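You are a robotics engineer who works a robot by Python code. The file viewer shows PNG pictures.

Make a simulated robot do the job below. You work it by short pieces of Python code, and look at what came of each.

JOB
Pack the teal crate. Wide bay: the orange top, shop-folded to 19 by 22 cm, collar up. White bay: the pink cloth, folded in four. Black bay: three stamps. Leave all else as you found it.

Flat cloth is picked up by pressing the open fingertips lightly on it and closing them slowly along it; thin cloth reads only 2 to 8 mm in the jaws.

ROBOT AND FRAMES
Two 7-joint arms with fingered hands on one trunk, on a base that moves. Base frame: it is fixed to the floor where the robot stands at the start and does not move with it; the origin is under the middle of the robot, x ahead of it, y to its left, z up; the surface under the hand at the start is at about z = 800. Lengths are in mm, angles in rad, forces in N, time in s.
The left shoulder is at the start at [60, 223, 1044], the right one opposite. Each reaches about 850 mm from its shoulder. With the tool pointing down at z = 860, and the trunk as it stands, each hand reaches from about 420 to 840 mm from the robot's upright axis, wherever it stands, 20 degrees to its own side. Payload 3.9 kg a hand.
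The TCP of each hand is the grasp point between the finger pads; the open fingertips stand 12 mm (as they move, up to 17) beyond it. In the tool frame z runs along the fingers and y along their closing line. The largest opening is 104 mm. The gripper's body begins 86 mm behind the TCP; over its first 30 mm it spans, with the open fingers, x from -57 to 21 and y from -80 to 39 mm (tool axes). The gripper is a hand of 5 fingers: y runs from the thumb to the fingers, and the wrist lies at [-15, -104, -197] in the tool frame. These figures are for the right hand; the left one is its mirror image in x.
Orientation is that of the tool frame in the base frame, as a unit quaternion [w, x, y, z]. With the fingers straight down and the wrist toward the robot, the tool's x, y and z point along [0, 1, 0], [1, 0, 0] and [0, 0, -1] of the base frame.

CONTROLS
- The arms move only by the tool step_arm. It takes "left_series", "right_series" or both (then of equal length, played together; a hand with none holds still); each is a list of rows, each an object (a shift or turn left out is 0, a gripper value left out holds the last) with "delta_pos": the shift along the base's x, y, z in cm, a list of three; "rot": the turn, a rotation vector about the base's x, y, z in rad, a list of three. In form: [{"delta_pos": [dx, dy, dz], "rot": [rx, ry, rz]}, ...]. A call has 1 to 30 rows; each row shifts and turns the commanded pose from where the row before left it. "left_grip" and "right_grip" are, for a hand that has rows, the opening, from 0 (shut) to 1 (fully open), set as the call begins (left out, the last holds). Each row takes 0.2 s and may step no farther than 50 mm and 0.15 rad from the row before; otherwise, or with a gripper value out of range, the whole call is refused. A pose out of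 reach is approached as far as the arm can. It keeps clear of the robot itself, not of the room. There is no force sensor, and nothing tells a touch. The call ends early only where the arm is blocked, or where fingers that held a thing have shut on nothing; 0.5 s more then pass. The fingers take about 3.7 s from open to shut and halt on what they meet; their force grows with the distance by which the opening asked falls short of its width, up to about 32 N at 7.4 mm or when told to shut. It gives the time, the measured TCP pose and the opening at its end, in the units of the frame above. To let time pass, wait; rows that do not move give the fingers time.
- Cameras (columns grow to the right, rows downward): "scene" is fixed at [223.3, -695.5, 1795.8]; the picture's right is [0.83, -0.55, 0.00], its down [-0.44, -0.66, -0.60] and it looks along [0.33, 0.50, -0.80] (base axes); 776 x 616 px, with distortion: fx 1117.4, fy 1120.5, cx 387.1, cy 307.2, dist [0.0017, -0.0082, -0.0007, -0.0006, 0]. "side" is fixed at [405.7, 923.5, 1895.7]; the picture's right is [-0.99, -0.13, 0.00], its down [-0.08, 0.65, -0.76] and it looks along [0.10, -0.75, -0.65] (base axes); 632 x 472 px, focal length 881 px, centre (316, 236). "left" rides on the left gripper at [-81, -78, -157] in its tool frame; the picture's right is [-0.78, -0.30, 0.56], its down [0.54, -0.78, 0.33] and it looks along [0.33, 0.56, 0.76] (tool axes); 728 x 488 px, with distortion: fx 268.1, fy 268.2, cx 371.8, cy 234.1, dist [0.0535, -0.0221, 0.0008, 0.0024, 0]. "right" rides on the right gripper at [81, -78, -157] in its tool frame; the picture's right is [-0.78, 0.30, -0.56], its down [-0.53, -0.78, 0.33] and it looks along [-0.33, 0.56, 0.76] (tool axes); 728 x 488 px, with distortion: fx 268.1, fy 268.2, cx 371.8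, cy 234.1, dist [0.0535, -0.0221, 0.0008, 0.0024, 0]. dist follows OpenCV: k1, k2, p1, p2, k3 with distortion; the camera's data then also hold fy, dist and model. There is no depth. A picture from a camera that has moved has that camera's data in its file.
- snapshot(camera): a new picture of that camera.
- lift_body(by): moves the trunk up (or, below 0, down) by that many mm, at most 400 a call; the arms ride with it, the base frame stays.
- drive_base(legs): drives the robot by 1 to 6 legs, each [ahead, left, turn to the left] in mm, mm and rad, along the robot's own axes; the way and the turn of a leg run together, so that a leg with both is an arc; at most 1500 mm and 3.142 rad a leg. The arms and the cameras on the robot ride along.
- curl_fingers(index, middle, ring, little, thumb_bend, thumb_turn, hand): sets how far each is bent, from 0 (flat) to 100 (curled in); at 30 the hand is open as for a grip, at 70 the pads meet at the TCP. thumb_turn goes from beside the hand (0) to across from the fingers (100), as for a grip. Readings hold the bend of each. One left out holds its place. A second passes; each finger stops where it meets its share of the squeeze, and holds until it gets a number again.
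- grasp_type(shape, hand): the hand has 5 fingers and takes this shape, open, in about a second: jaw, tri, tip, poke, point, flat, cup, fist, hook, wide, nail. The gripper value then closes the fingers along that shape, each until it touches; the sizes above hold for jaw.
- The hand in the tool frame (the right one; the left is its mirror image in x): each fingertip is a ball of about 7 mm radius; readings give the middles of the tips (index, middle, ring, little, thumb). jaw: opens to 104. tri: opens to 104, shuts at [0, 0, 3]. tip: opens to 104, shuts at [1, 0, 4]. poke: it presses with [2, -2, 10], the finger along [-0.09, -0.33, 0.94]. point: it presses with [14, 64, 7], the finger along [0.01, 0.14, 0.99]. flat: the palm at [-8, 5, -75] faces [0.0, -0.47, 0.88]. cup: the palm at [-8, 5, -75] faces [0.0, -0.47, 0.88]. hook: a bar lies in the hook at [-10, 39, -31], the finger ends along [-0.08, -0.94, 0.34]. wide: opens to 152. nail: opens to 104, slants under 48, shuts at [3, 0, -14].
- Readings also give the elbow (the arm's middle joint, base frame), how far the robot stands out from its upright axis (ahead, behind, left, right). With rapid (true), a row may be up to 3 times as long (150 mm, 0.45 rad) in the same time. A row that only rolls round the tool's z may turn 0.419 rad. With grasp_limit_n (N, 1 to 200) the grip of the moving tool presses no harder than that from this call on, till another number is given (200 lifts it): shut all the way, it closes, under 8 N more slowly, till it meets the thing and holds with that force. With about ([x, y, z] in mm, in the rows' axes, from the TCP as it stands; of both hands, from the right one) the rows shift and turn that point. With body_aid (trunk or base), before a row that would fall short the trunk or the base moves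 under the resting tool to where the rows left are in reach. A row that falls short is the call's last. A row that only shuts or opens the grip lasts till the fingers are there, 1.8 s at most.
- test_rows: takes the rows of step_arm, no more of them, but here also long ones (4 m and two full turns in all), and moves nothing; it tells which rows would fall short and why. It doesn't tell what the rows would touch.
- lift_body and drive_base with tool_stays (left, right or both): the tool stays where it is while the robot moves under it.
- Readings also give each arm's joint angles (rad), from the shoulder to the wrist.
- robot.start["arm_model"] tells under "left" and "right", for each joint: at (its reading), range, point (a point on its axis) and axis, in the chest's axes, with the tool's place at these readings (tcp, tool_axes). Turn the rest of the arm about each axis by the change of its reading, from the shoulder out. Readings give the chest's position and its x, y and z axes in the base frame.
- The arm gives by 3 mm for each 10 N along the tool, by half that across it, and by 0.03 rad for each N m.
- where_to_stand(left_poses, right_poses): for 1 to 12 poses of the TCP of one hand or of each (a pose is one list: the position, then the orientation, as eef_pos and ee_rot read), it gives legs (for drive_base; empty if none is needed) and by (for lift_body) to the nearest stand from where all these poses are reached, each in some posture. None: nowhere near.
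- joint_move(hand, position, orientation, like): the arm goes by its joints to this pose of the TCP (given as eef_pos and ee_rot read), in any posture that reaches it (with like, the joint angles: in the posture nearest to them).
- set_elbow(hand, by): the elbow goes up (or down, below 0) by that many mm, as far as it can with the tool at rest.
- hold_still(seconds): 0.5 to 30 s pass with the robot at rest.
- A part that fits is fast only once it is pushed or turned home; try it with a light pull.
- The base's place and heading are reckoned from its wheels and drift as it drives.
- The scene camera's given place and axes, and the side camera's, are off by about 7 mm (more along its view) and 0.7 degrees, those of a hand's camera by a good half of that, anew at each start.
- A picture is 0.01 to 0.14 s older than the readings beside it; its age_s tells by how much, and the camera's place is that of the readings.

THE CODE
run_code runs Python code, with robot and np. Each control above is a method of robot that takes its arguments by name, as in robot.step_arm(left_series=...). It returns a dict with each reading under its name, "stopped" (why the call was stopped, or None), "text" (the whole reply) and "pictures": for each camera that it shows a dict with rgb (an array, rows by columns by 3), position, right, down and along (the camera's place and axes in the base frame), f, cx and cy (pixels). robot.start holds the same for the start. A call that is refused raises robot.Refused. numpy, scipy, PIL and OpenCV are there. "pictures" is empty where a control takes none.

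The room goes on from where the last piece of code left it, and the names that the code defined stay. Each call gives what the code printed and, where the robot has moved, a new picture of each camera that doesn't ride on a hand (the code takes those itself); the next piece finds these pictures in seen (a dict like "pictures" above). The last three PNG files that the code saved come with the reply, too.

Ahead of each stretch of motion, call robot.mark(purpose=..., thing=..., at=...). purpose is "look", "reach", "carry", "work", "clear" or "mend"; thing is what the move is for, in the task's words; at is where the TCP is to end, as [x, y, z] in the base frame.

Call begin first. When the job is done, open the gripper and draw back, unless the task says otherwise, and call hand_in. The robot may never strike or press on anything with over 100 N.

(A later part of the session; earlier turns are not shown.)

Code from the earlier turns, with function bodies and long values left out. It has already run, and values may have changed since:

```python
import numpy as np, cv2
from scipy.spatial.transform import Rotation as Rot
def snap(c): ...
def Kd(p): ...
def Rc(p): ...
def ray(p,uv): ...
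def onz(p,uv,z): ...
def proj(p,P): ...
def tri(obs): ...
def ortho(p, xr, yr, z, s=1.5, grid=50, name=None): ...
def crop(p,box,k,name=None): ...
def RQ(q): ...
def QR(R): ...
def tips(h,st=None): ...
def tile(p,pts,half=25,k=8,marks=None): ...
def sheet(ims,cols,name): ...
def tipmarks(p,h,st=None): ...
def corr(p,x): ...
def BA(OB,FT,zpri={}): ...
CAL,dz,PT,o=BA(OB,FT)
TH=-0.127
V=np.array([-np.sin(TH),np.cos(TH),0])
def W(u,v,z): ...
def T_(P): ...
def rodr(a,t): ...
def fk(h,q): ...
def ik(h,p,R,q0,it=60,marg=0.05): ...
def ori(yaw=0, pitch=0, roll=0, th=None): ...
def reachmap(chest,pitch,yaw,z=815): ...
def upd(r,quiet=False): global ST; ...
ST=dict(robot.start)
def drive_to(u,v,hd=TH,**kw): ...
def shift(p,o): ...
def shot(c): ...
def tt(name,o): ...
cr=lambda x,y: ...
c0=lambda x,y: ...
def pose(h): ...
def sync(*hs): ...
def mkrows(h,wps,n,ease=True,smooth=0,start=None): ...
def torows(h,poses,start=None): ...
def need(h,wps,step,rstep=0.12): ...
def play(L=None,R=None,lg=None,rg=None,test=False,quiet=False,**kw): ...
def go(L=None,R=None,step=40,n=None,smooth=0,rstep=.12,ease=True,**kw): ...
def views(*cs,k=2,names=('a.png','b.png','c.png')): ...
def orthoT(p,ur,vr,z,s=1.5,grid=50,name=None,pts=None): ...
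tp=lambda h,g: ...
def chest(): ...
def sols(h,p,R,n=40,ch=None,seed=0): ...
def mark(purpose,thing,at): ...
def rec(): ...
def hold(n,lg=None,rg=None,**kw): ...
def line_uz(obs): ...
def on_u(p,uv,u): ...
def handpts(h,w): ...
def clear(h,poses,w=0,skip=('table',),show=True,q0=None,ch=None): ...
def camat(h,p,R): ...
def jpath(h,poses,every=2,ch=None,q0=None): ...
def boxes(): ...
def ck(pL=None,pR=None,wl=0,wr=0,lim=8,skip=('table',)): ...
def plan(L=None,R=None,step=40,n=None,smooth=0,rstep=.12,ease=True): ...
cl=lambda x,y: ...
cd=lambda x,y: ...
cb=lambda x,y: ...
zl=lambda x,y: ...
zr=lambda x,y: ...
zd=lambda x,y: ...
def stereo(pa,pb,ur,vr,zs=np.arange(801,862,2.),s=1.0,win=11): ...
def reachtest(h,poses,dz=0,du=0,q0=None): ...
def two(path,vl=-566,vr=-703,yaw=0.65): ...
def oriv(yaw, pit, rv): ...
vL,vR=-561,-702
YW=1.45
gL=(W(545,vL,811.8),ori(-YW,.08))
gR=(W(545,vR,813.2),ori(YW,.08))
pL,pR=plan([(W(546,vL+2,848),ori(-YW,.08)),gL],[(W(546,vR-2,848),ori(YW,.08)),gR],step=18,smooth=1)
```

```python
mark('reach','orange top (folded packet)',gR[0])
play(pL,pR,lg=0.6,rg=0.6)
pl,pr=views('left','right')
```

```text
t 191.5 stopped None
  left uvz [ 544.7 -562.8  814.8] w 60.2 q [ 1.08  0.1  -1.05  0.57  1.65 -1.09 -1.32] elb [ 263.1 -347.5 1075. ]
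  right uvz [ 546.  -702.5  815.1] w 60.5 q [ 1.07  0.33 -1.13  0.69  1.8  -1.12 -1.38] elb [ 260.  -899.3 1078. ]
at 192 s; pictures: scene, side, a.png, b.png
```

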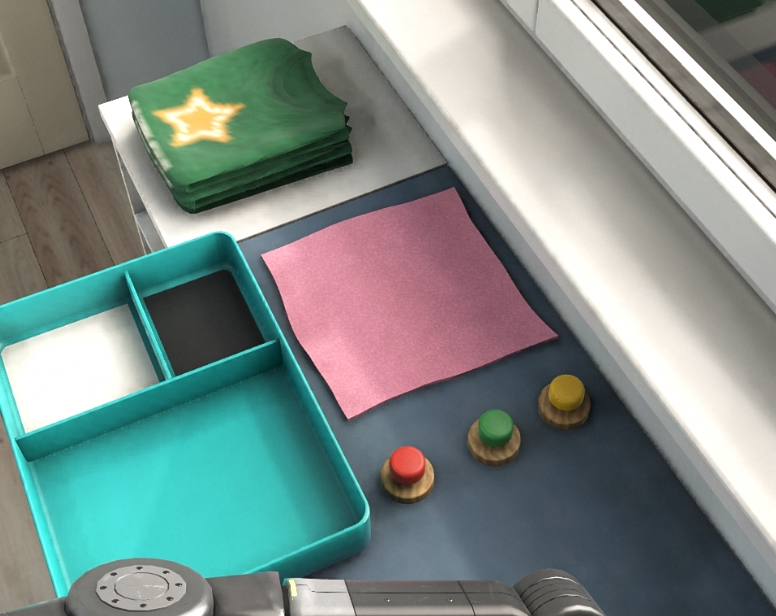

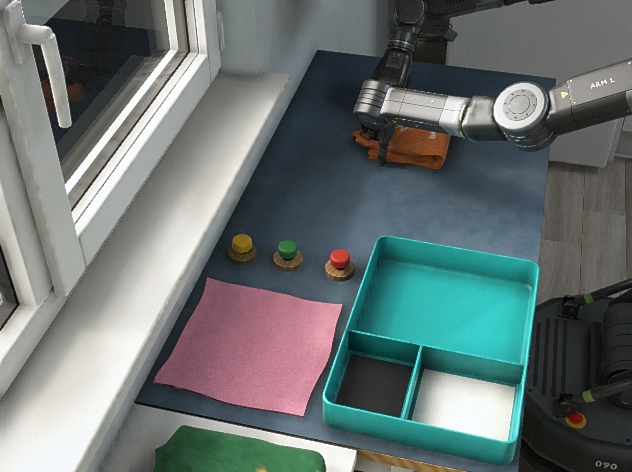

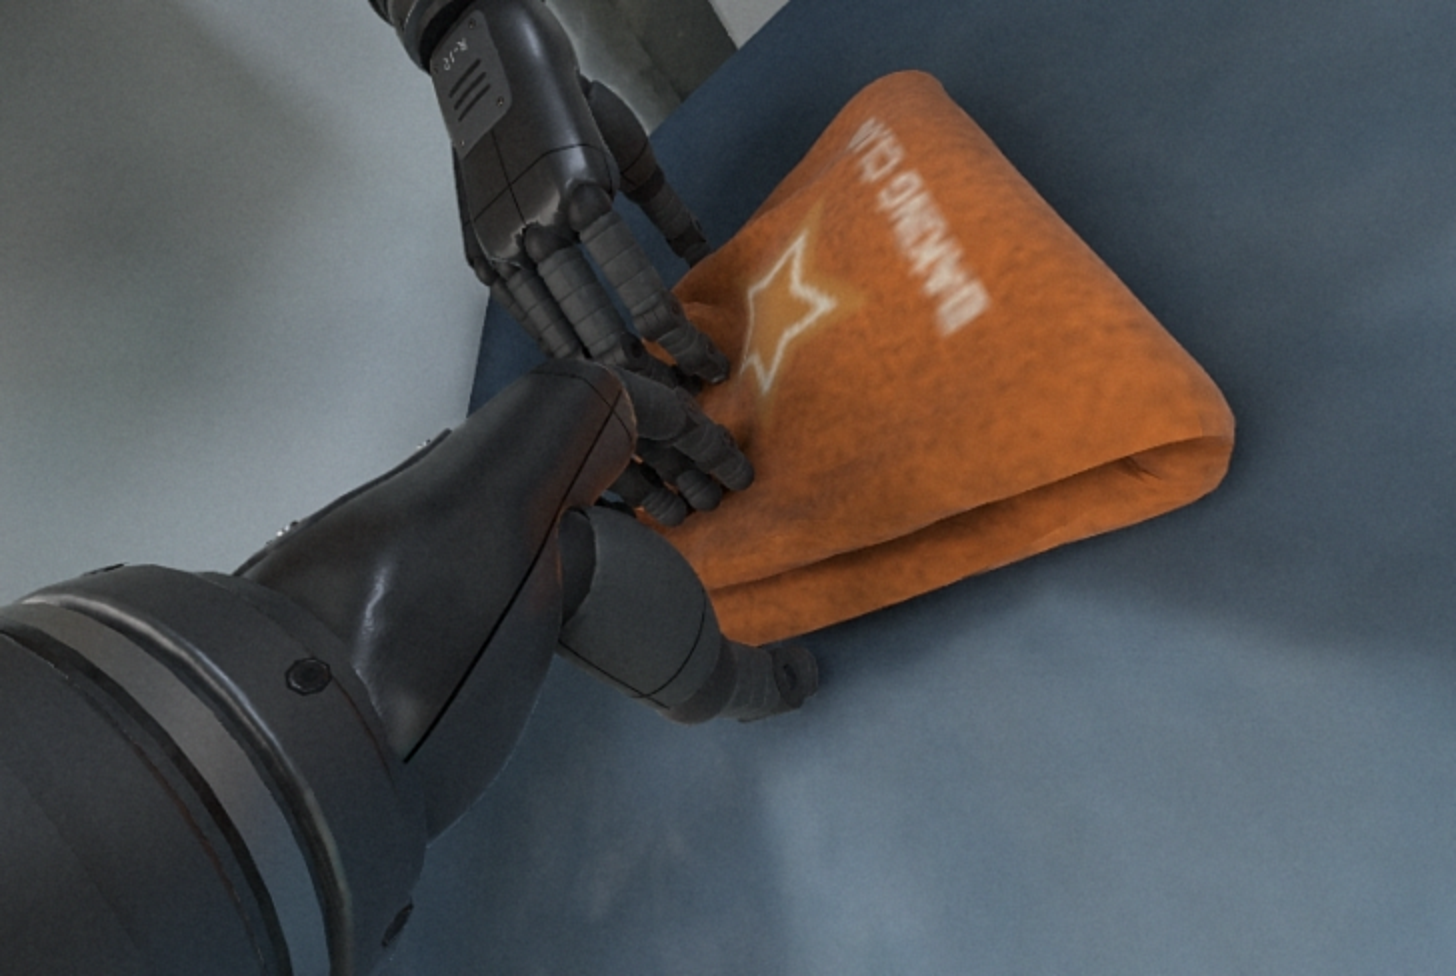

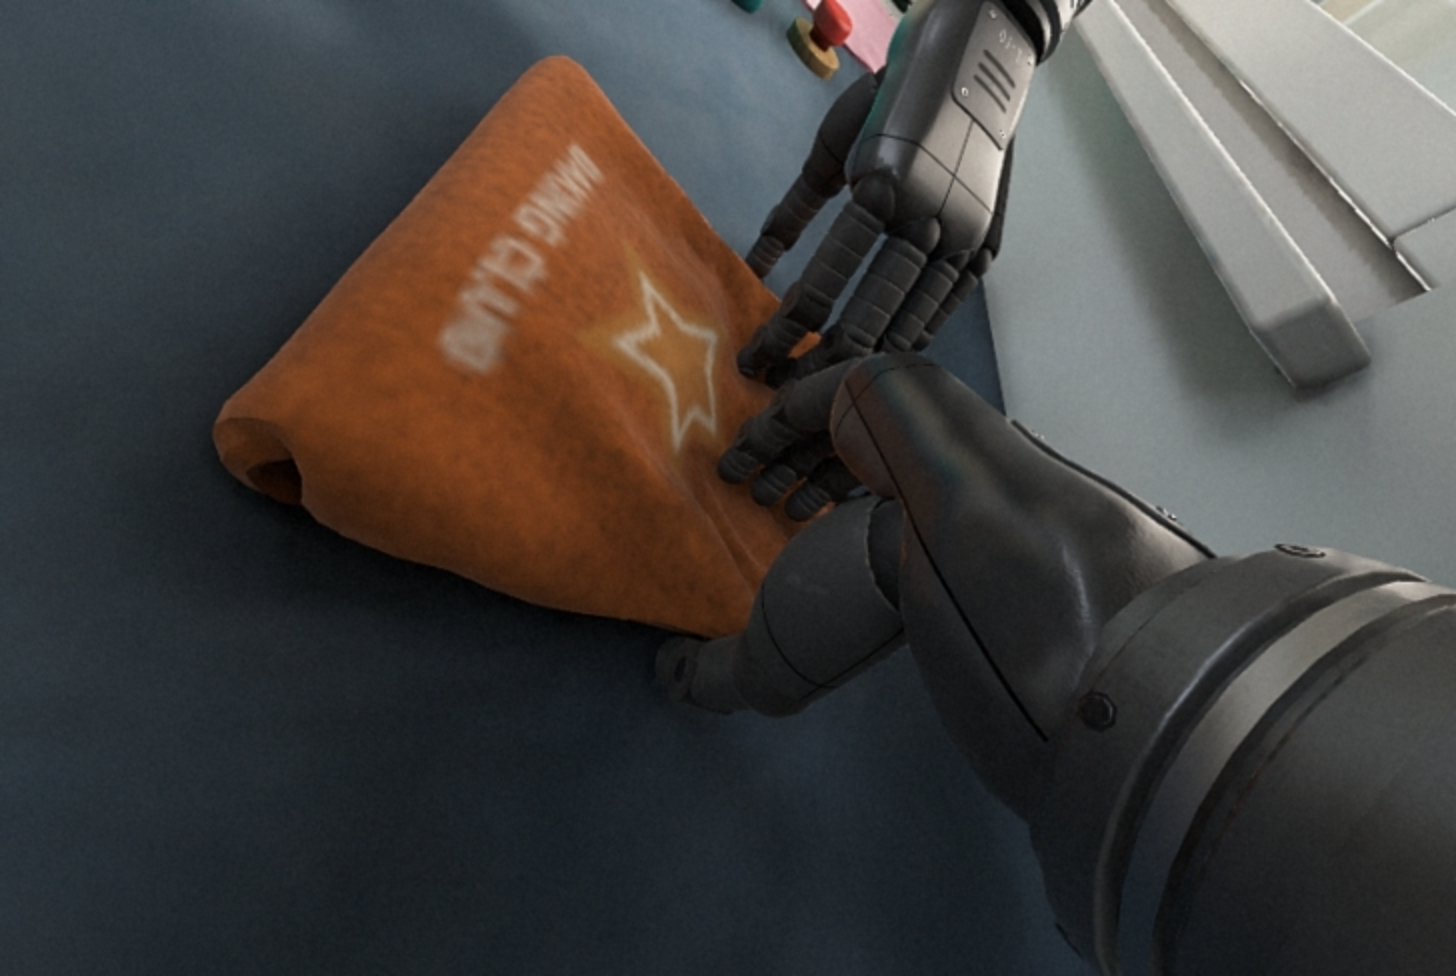

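```python
vL,vR=-564,-696
pL,pR=plan([(W(545,vL,811.3),None)],[(W(545,vR,812.7),None)],n=12,ease=False)
if ck(pL,pR,20,20):
    play(pL,pR,lg=0,rg=0);rec()
    pl,pr=views('left','right')
```

```text
left clear {} ikerr 0.4 jmarg 0.48
right clear {'shelf': (82, 7, 22)} ikerr 0.1 jmarg 0.63
t 198.4 stopped None
  left uvz [ 545.4 -566.3  816.1] w 11.2 q [ 1.08  0.09 -1.05  0.55  1.65 -1.09 -1.33] elb [ 264.5 -350.3 1076. ]
  right uvz [ 546.7 -697.6  816.2] w 11.2 q [ 1.08  0.32 -1.13  0.68  1.8  -1.11 -1.38] elb [ 261.6 -896.1 1079. ]
  ! left off by [ 0.4 -2.3  4.8] 0.009
  ! right off by [ 1.7 -1.6  3.5] 0.006
left 11.2 [59.0, 59.0, 66.0, 64.0, 70.0, 100.0] [[-4.5, 20.0, 4.1], [10.9, 21.5, 3.0], [27.2, 14.3, 0.7], [41.7, 17.0, -12.1], [0.9, 2.6, 0.8]]
right 11.2 [55.0, 56.0, 59.0, 60.0, 70.0, 100.0] [[6.0, 26.2, 4.0], [-10.8, 25.8, 3.2], [-28.0, 20.9, 0.4], [-42.9, 22.6, -11.7], [0.7, 8.7, -0.7]]
at 201 s; pictures: scene, side, a.png, b.png
```

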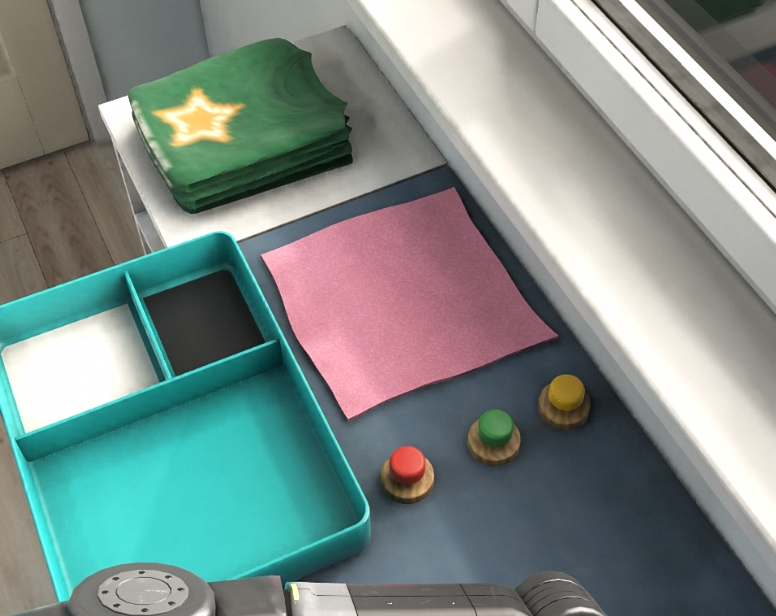

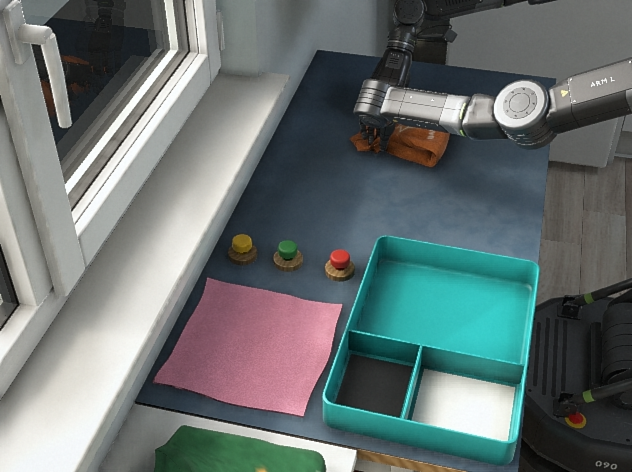

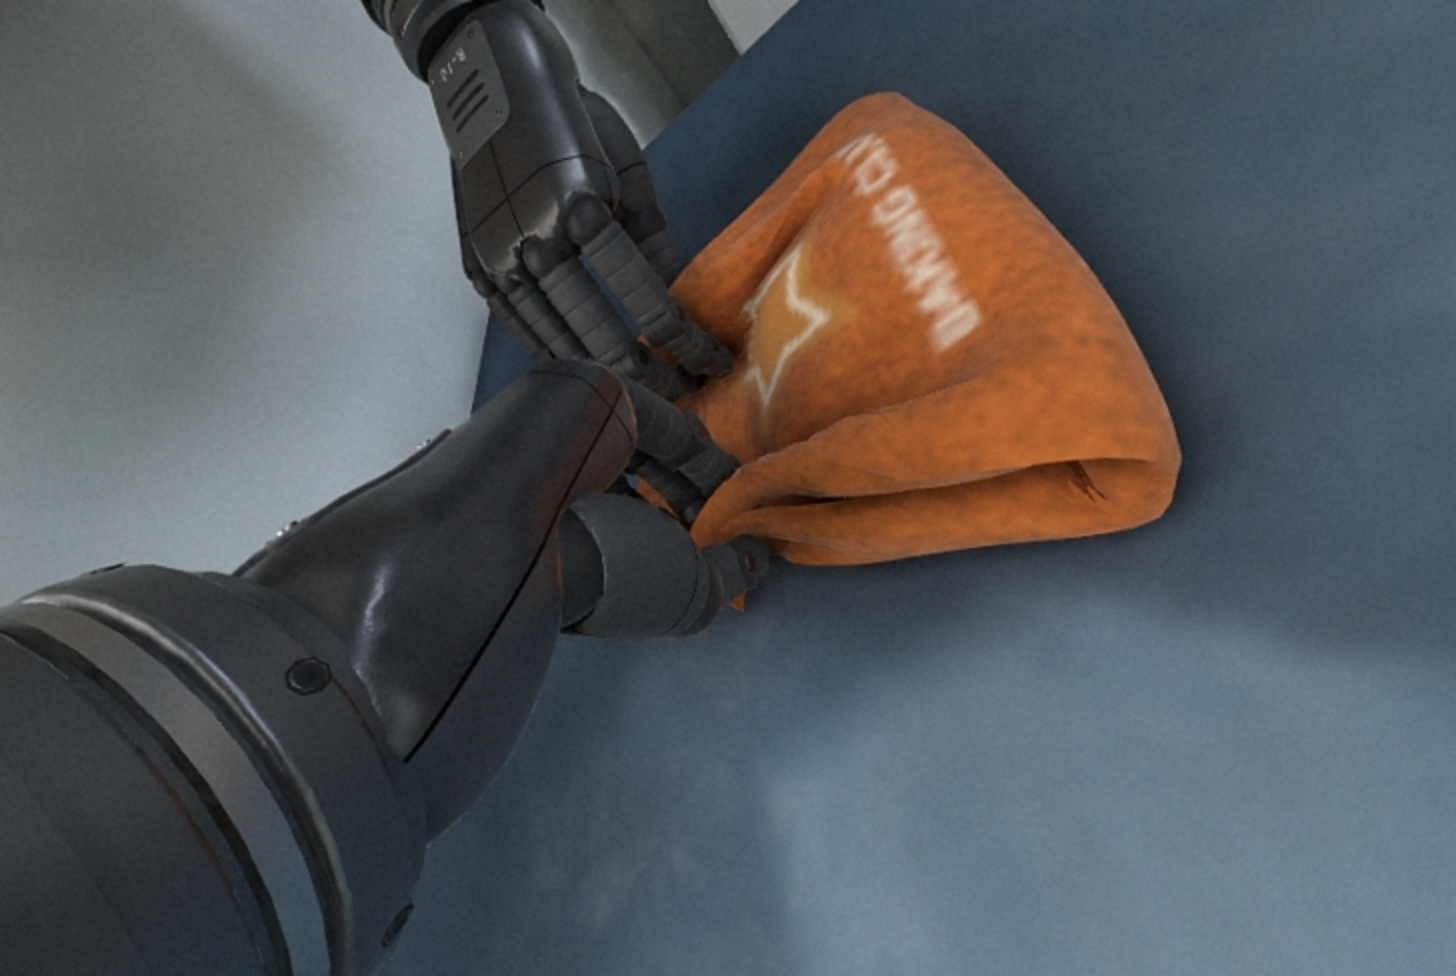

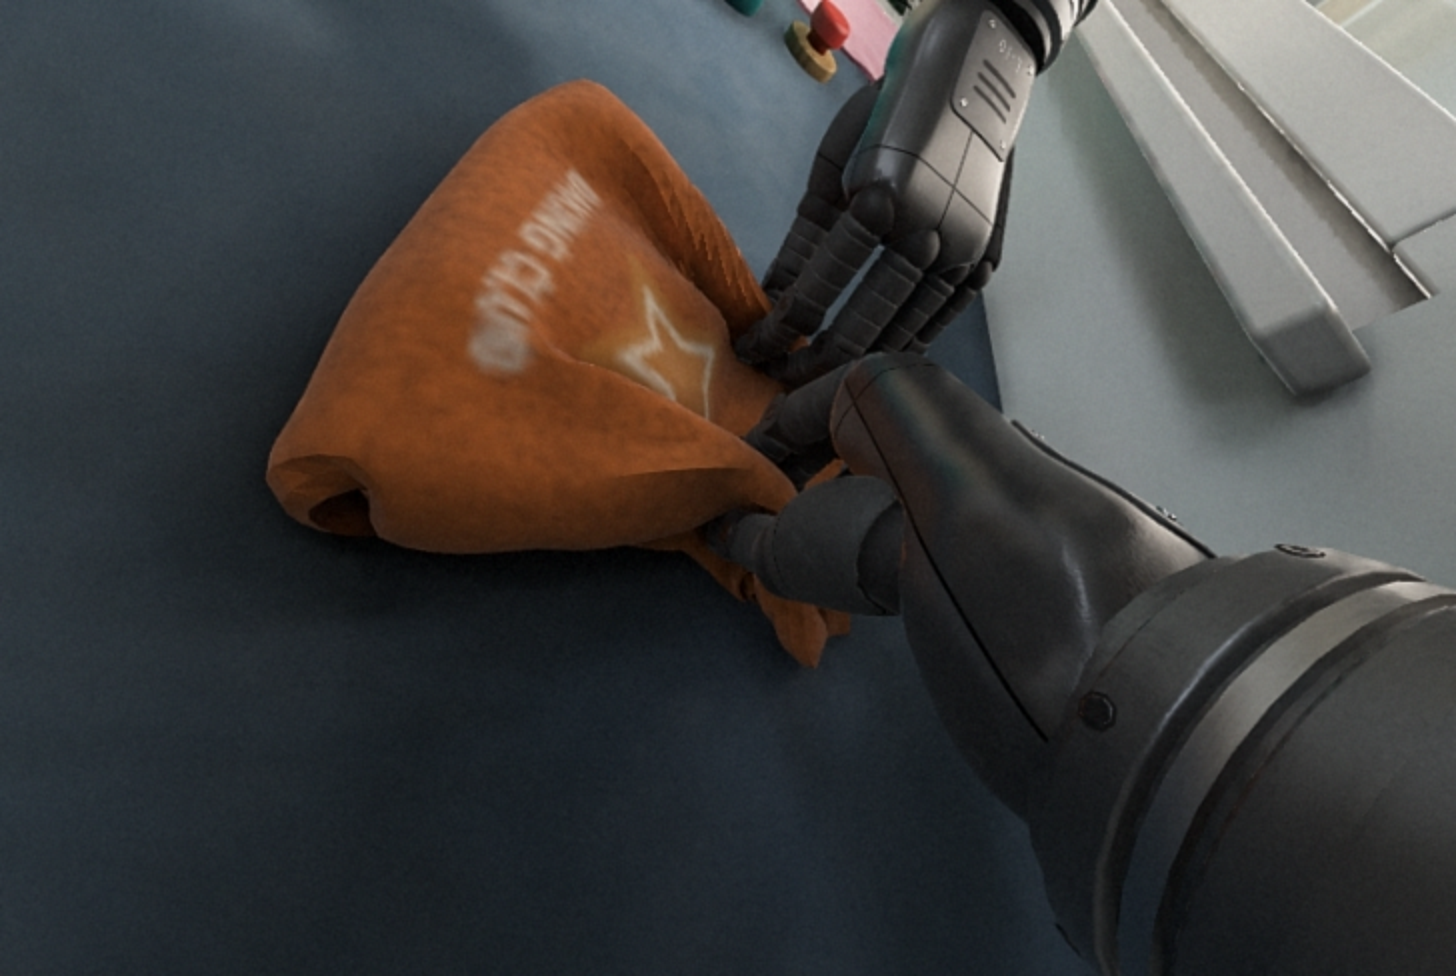

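```python
mark('carry','orange top',W(365,-190,830))
def both(path,vl,vr,yaw=1.45,pit=.08):
    return [(W(u,vl,z-1.4),oriv(-yaw,pit,r)) for u,z,r in path],[(W(u,vr,z),oriv(yaw,pit,r)) for u,z,r in path]
path=[(418+127*np.cos(t),813+130*np.sin(t),.5*t) for t in np.linspace(0.2,1.2,6)]
L,R=both(path,vL,vR)
pL,pR=plan(L,R,step=22,smooth=1)
print(len(pL))
if ck(pL,pR,15,15,lim=15):
    play(pL,pR);rec()
    pl,pr=views('left','right')
    pd=shot('side');crop(pd,(340,20,520,200),6,'c.png');None
```

```text
9
left clear {'shelf': (98, 6, 2)} ikerr 0.1 jmarg 0.55
right clear {'shelf': (34, 3, 20)} ikerr 0.1 jmarg 0.62
t 203.7 stopped None
  left uvz [ 464.2 -564.3  934.6] w 10.8 q [ 0.95  0.63 -1.18  1.84  0.93 -0.74 -0.56] elb [ 196.3 -187.6 1067. ]
  right uvz [ 465.5 -696.3  935. ] w 11.2 q [ 0.97  0.88 -1.21  1.89  1.14 -0.6  -0.71] elb [  168.7 -1053.1  1102. ]
left 10.8 [59.0, 60.0, 66.0, 64.0, 70.0, 100.0] [[-4.1, 20.4, 3.3], [11.2, 21.2, 3.0], [27.2, 14.3, 0.7], [41.7, 17.0, -12.1], [1.3, 4.0, -0.5]]
right 11.2 [55.0, 55.0, 59.0, 60.0, 70.0, 100.0] [[6.0, 26.2, 4.0], [-10.8, 25.8, 3.2], [-27.8, 20.4, 0.9], [-42.9, 22.6, -11.7], [1.6, 9.9, -0.5]]
at 205 s; pictures: scene, side, a.png, b.png, c.png
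```

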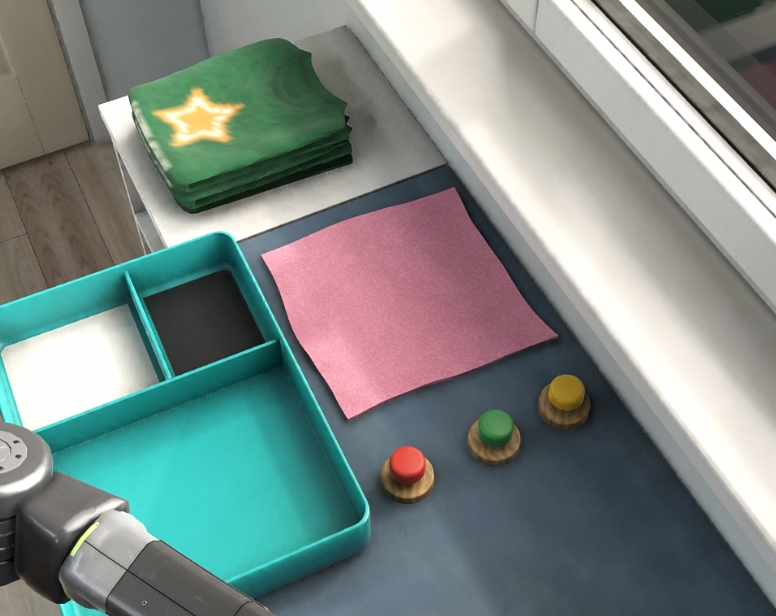

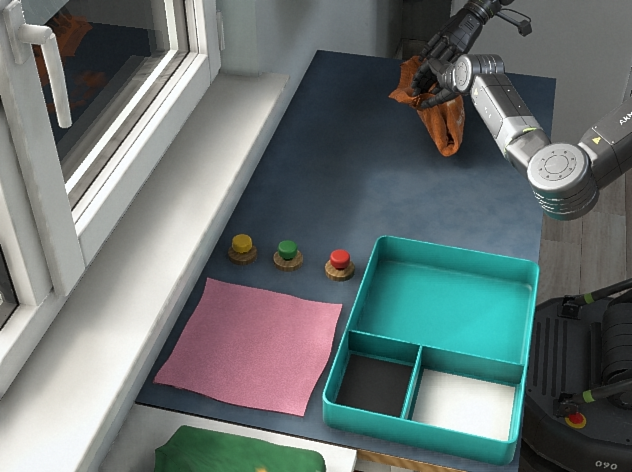

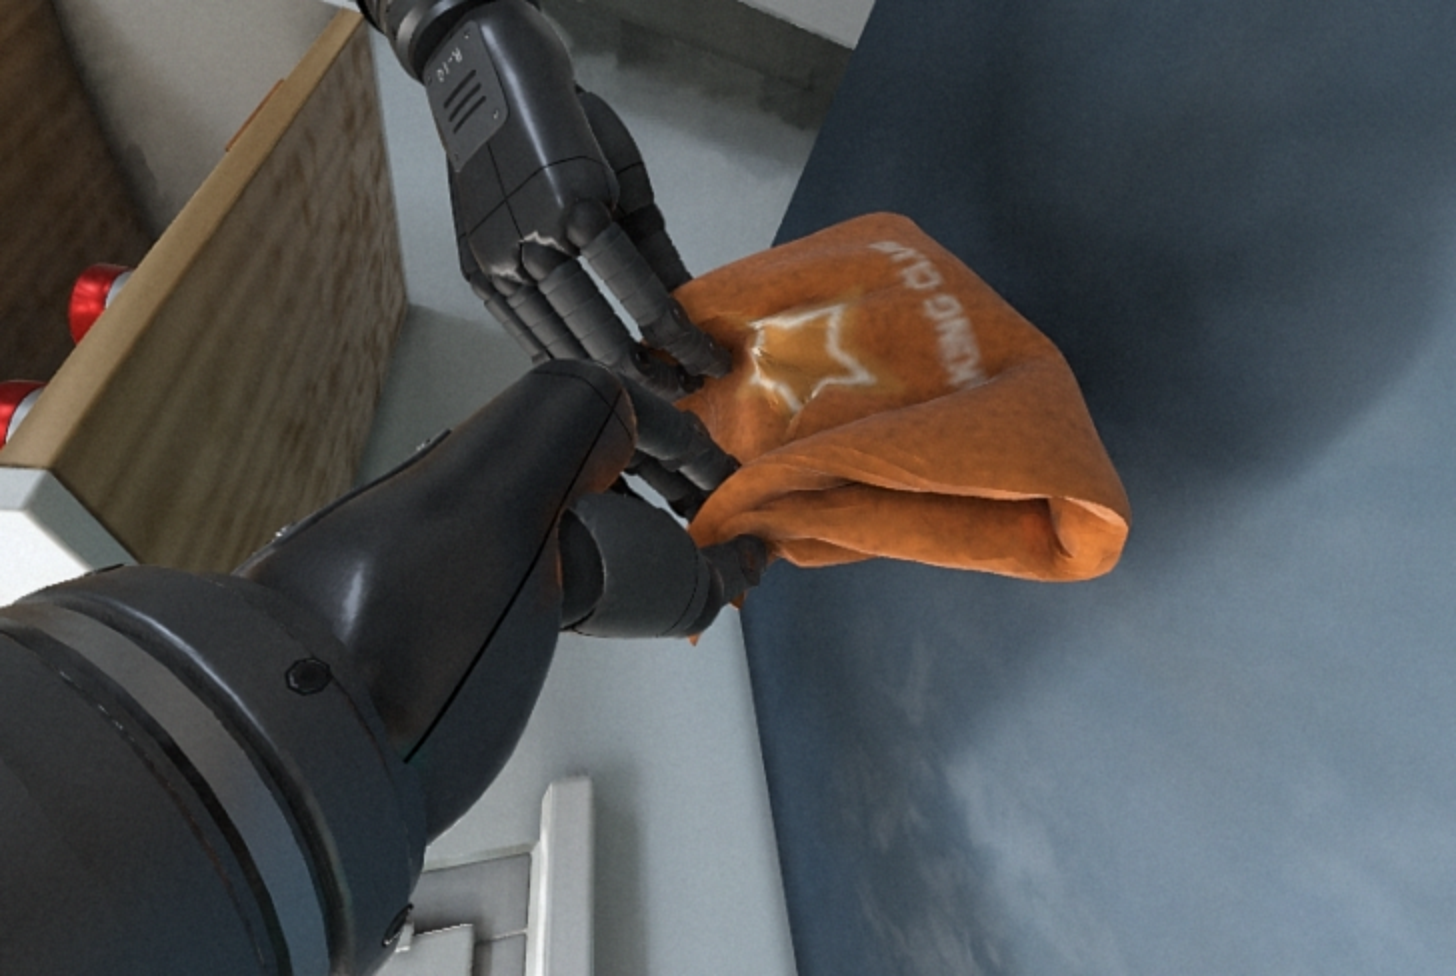

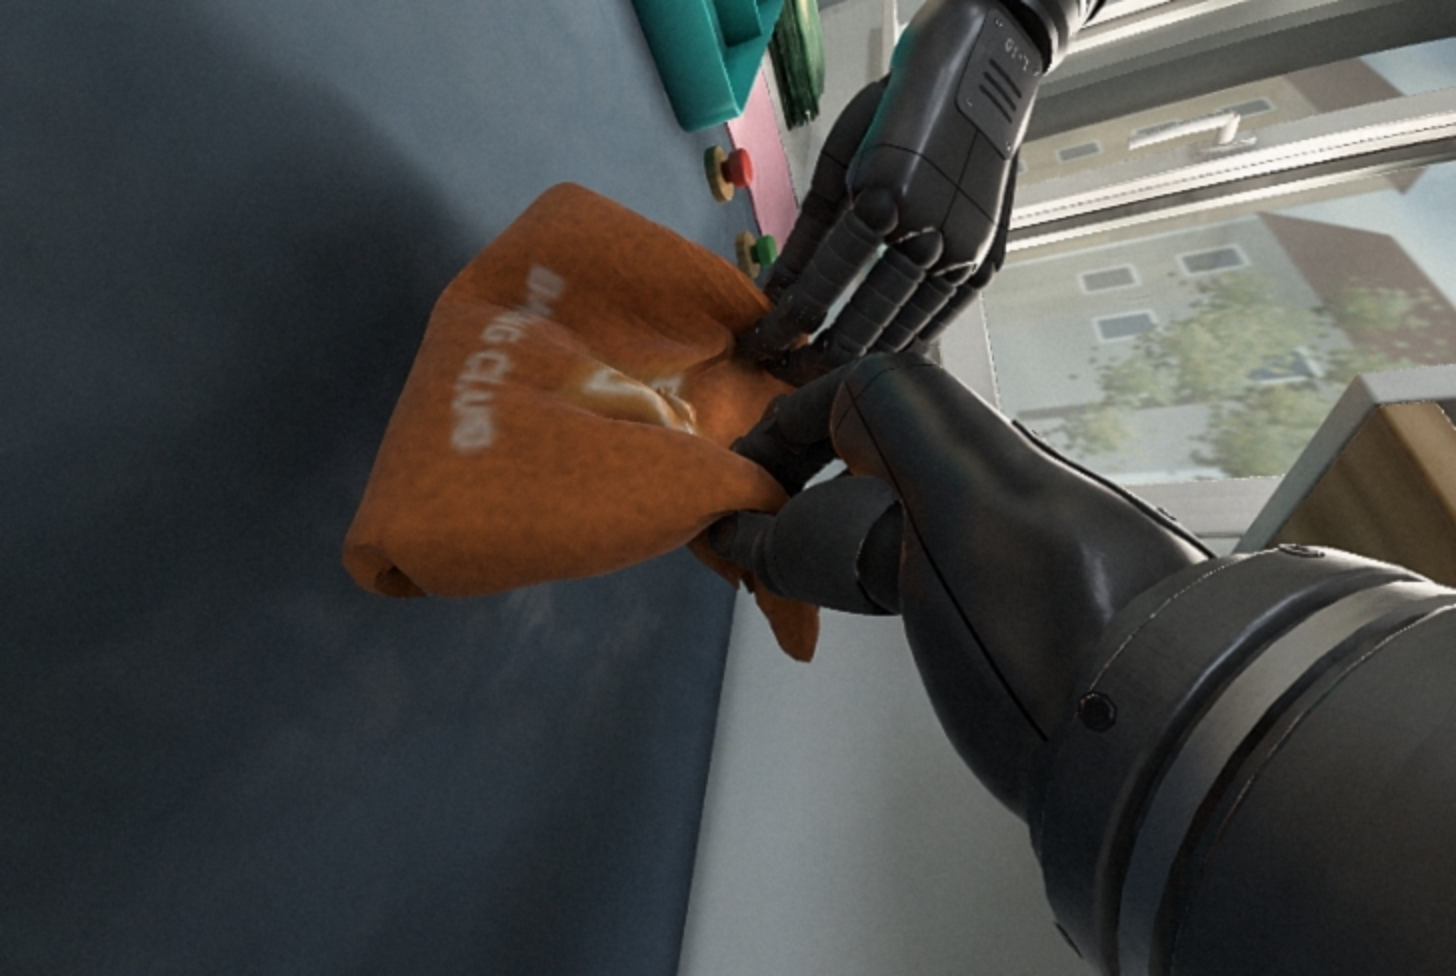

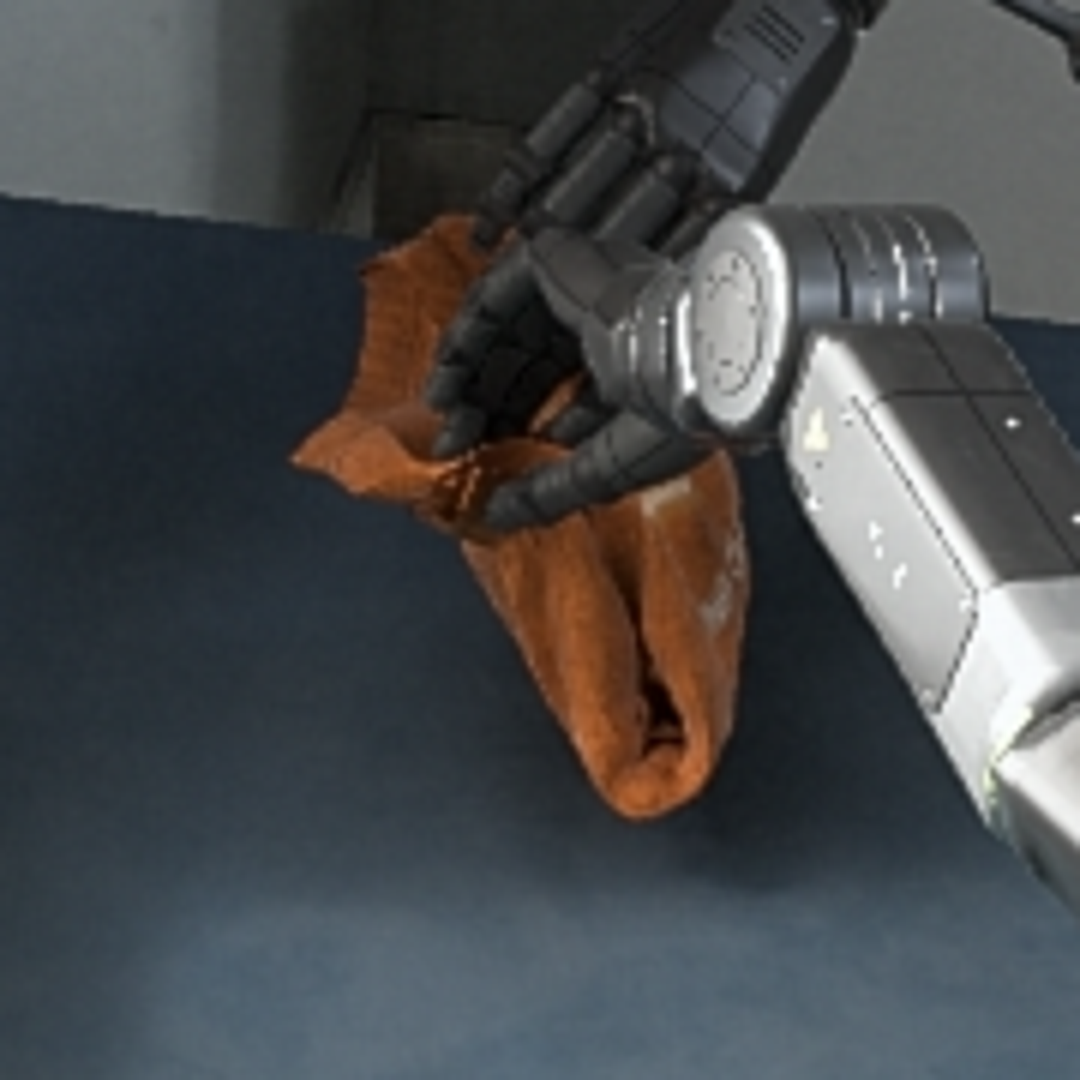

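```python
print(ST['stands out'],ST['robot x, y, heading'],T_(ST['robot x, y, heading'][:2]+[0]))
c,Rch=chest()
# equivalent poses for a base centred on the packet
vb=T_(list(ST['robot x, y, heading'][:2])+[0])[1]
for du in(0,-30,-50,-70):
    for h,v,s in(('left',vb+66,-1),('right',vb-66,1)):
        P=[(W(u,v,z),oriv(s*1.45,.08,r)) for u,z,r in((420,1020,.5),(350,1010,.4),(300,990,.35),(288,940,.35),(315,900,.25),(350,860,.1),(365,825,0))]
        print(du,h,reachtest(h,P,0,du))
print({k:T_(v) for k,v in PT.items()})
```

```text
[540.0, 340.0, 470.0, 540.0] [-112.6, -582.4, -0.109] [ -37.9 -592.     0. ]
0 left [(0, 0.46, 4), (0, 0.27, 4), (0, 0.13, 4), (0, 0.14, 4), (0, 0.34, 4), (0, 0.62, 4), (0, 0.82, 4)]
0 right [(0, 0.43, 4), (0, 0.24, 4), (0, 0.11, 4), (0, 0.12, 4), (0, 0.32, 4), (0, 0.6, 4), (0, 0.79, 4)]
-30 left [(0, 0.58, 4), (0, 0.38, 4), (0, 0.24, 4), (0, 0.24, 4), (0, 0.45, 4), (0, 0.74, 4), (0, 0.94, 4)]
-30 right [(0, 0.55, 4), (0, 0.35, 4), (0, 0.21, 4), (0, 0.22, 4), (0, 0.42, 4), (0, 0.71, 4), (0, 0.91, 4)]
-50 left [(0, 0.66, 4), (0, 0.45, 4), (0, 0.31, 4), (0, 0.31, 4), (0, 0.52, 4), (0, 0.82, 4), (0, 1.0, 2)]
-50 right [(0, 0.63, 4), (0, 0.42, 4), (0, 0.28, 4), (0, 0.29, 4), (0, 0.49, 4), (0, 0.79, 4), (0, 1.0, 4)]
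-70 left [(0, 0.74, 4), (0, 0.53, 4), (0, 0.38, 4), (0, 0.38, 4), (0, 0.59, 4), (0, 0.9, 4), (0, 0.96, 2)]
-70 right [(0, 0.71, 4), (0, 0.5, 4), (0, 0.35, 4), (0, 0.36, 4), (0, 0.57, 4), (0, 0.87, 4), (0, 1.01, 2)]
{'divF': array([489.3,   7. , 848. ]), 'divL': array([376.2, 167.9, 846.9]), 'divN': array([211.4,  13.1, 847.5]), 'divX': array([372.4,  10.4, 847.3]), 'grn': array([ 647.4, -177.9,  838.3]), 'pFL': array([778.5, 151.5, 803.4]), 'pFR': array([774.5, -95.9, 803.7]), 'pNL': array([527. , 159.1, 803. ]), 'pNR': array([523.8, -89.9, 804.2]), 'red': array([ 549.7, -175.8,  837.5]), 'shirtTip': array([ 479.2, -467.7,  800.8]), 'yel': array([ 732.6, -172.5,  837. ])}
at 205 s; pictures: none, as the robot has not moved
```

```python
L,R=both([(440,965,.55),(390,1015,.45)],vL,vR)
pL,pR=plan(L,R,step=26,smooth=1)
if ck(pL,pR,15,15,lim=15):
    play(pL,pR)
    pd=shot('side');crop(pd,(340,0,540,200),5,'c.png')
    pl,pr=views('left','right')
```

```text
left clear {'shelf': (97, 2, 1)} ikerr 0.4 jmarg 0.4
right clear {'shelf': (95, 2, 1)} ikerr 0.4 jmarg 0.35
t 206.9 stopped None
  left uvz [ 389.7 -565.2 1015.4] w 10.8 q [ 1.06  0.68 -1.09  2.11  1.07 -1.02 -0.33] elb [ 203.4 -171.6 1101. ]
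  right uvz [ 391.1 -697.  1015.9] w 11.2 q [ 1.11  1.   -1.15  2.17  1.28 -0.84 -0.48] elb [  158.8 -1077.6  1144. ]
at 210 s; pictures: scene, side, c.png, a.png, b.png
```

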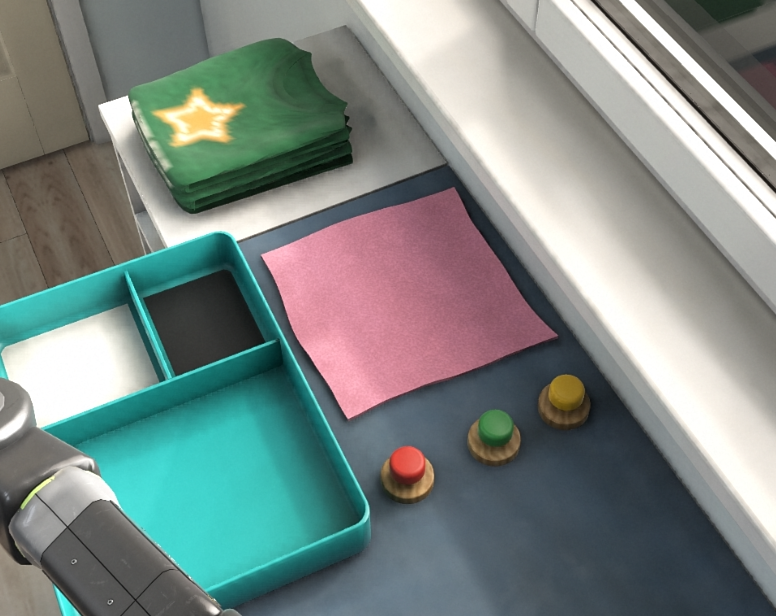

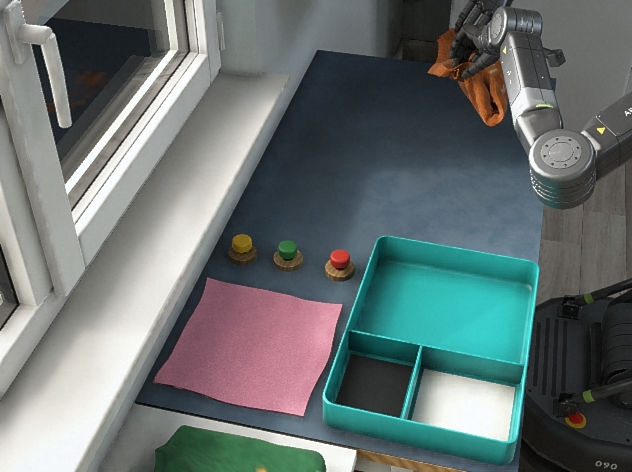

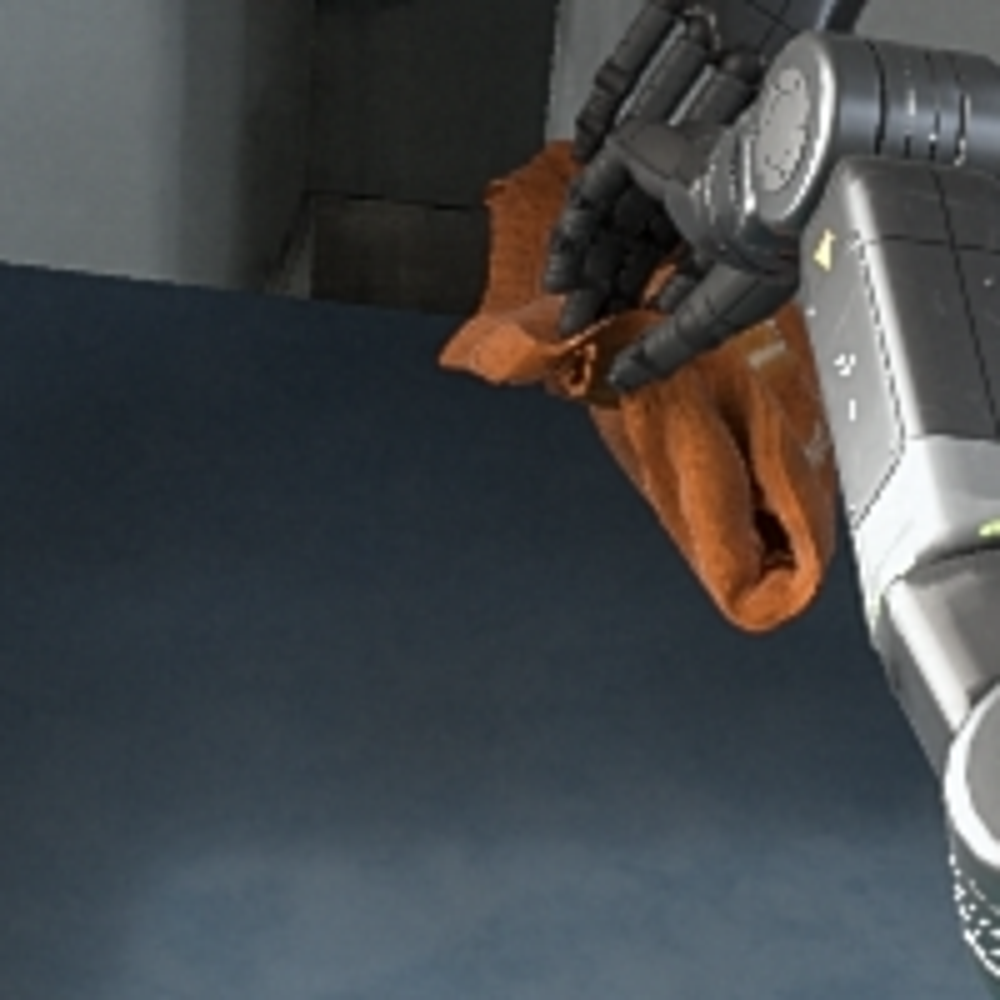

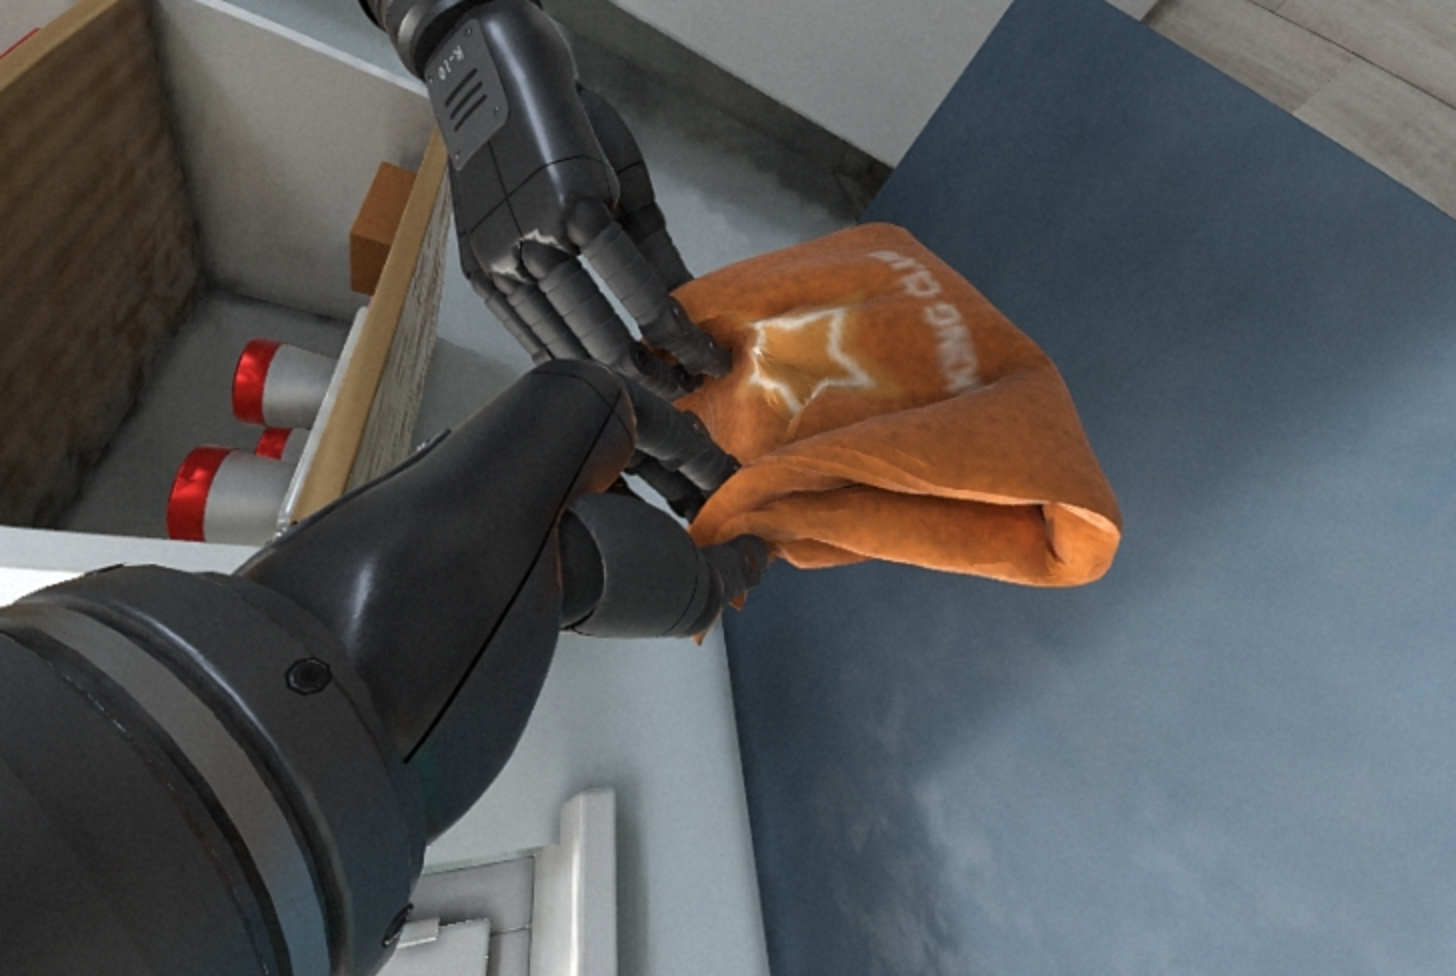

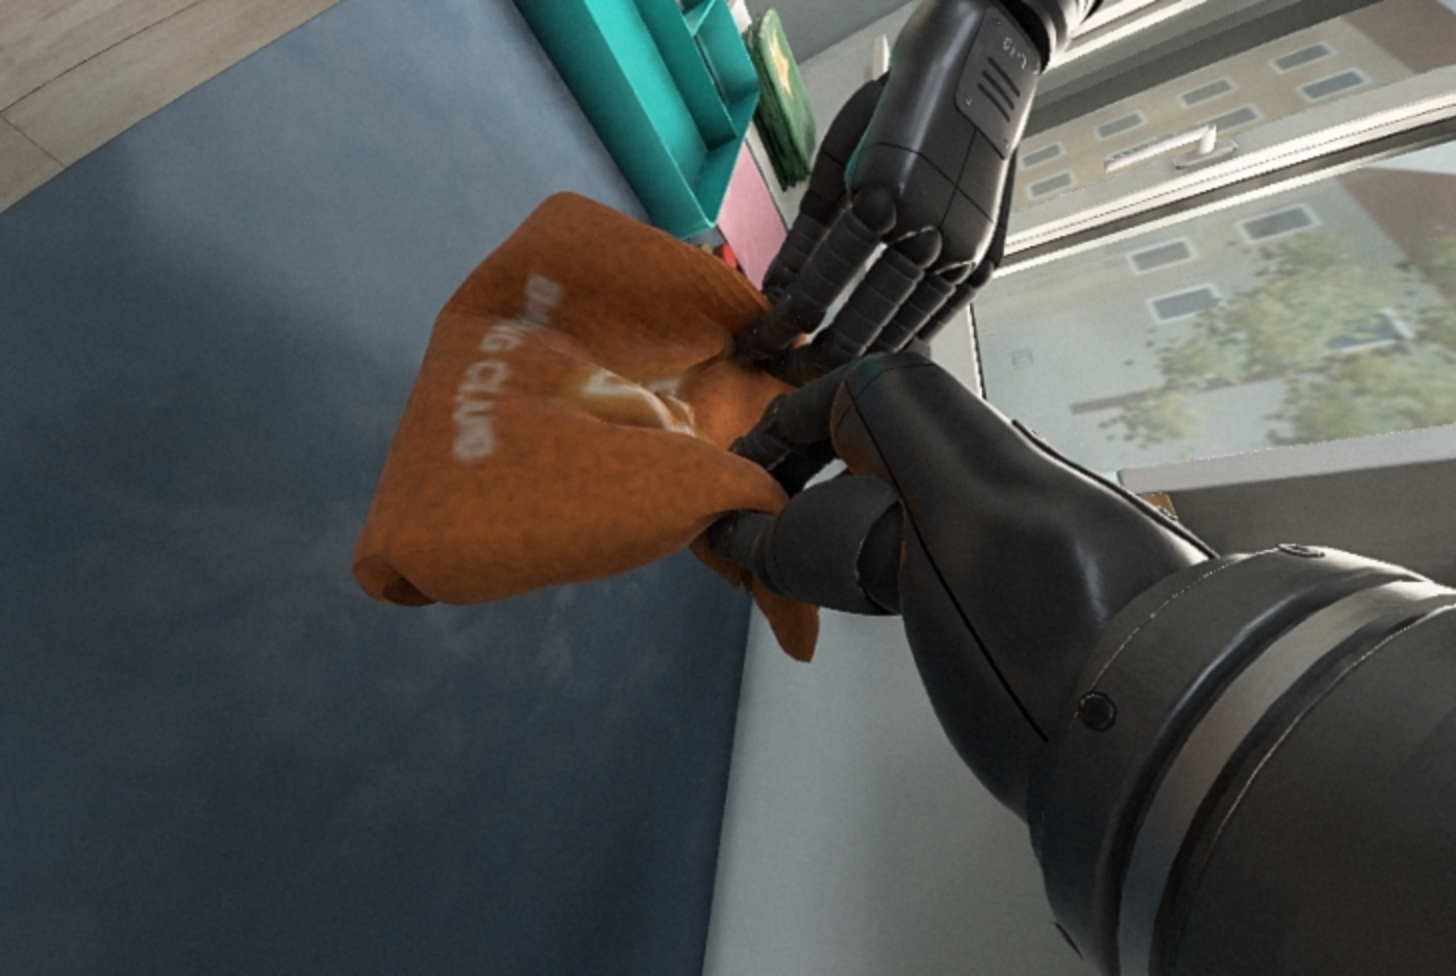

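```python
r=drive_to(-42,-76,hd=TH);sync()
print(r['stopped'])
pl,pr=views('left','right')
```

```text
t 214.4 stopped None
  left uvz [ 388.3  -47.  1015.3] w 10.8 q [ 1.06  0.69 -1.09  2.11  1.07 -1.02 -0.33] elb [ 209.5  349.2 1101. ]
  right uvz [ 387.7 -178.9 1015.7] w 11.2 q [ 1.11  1.   -1.15  2.17  1.28 -0.85 -0.48] elb [ 149.6 -555.5 1144. ]
base [-39.2 -66.4   0. ] -0.126
None
at 215 s; pictures: scene, side, a.png, b.png
```

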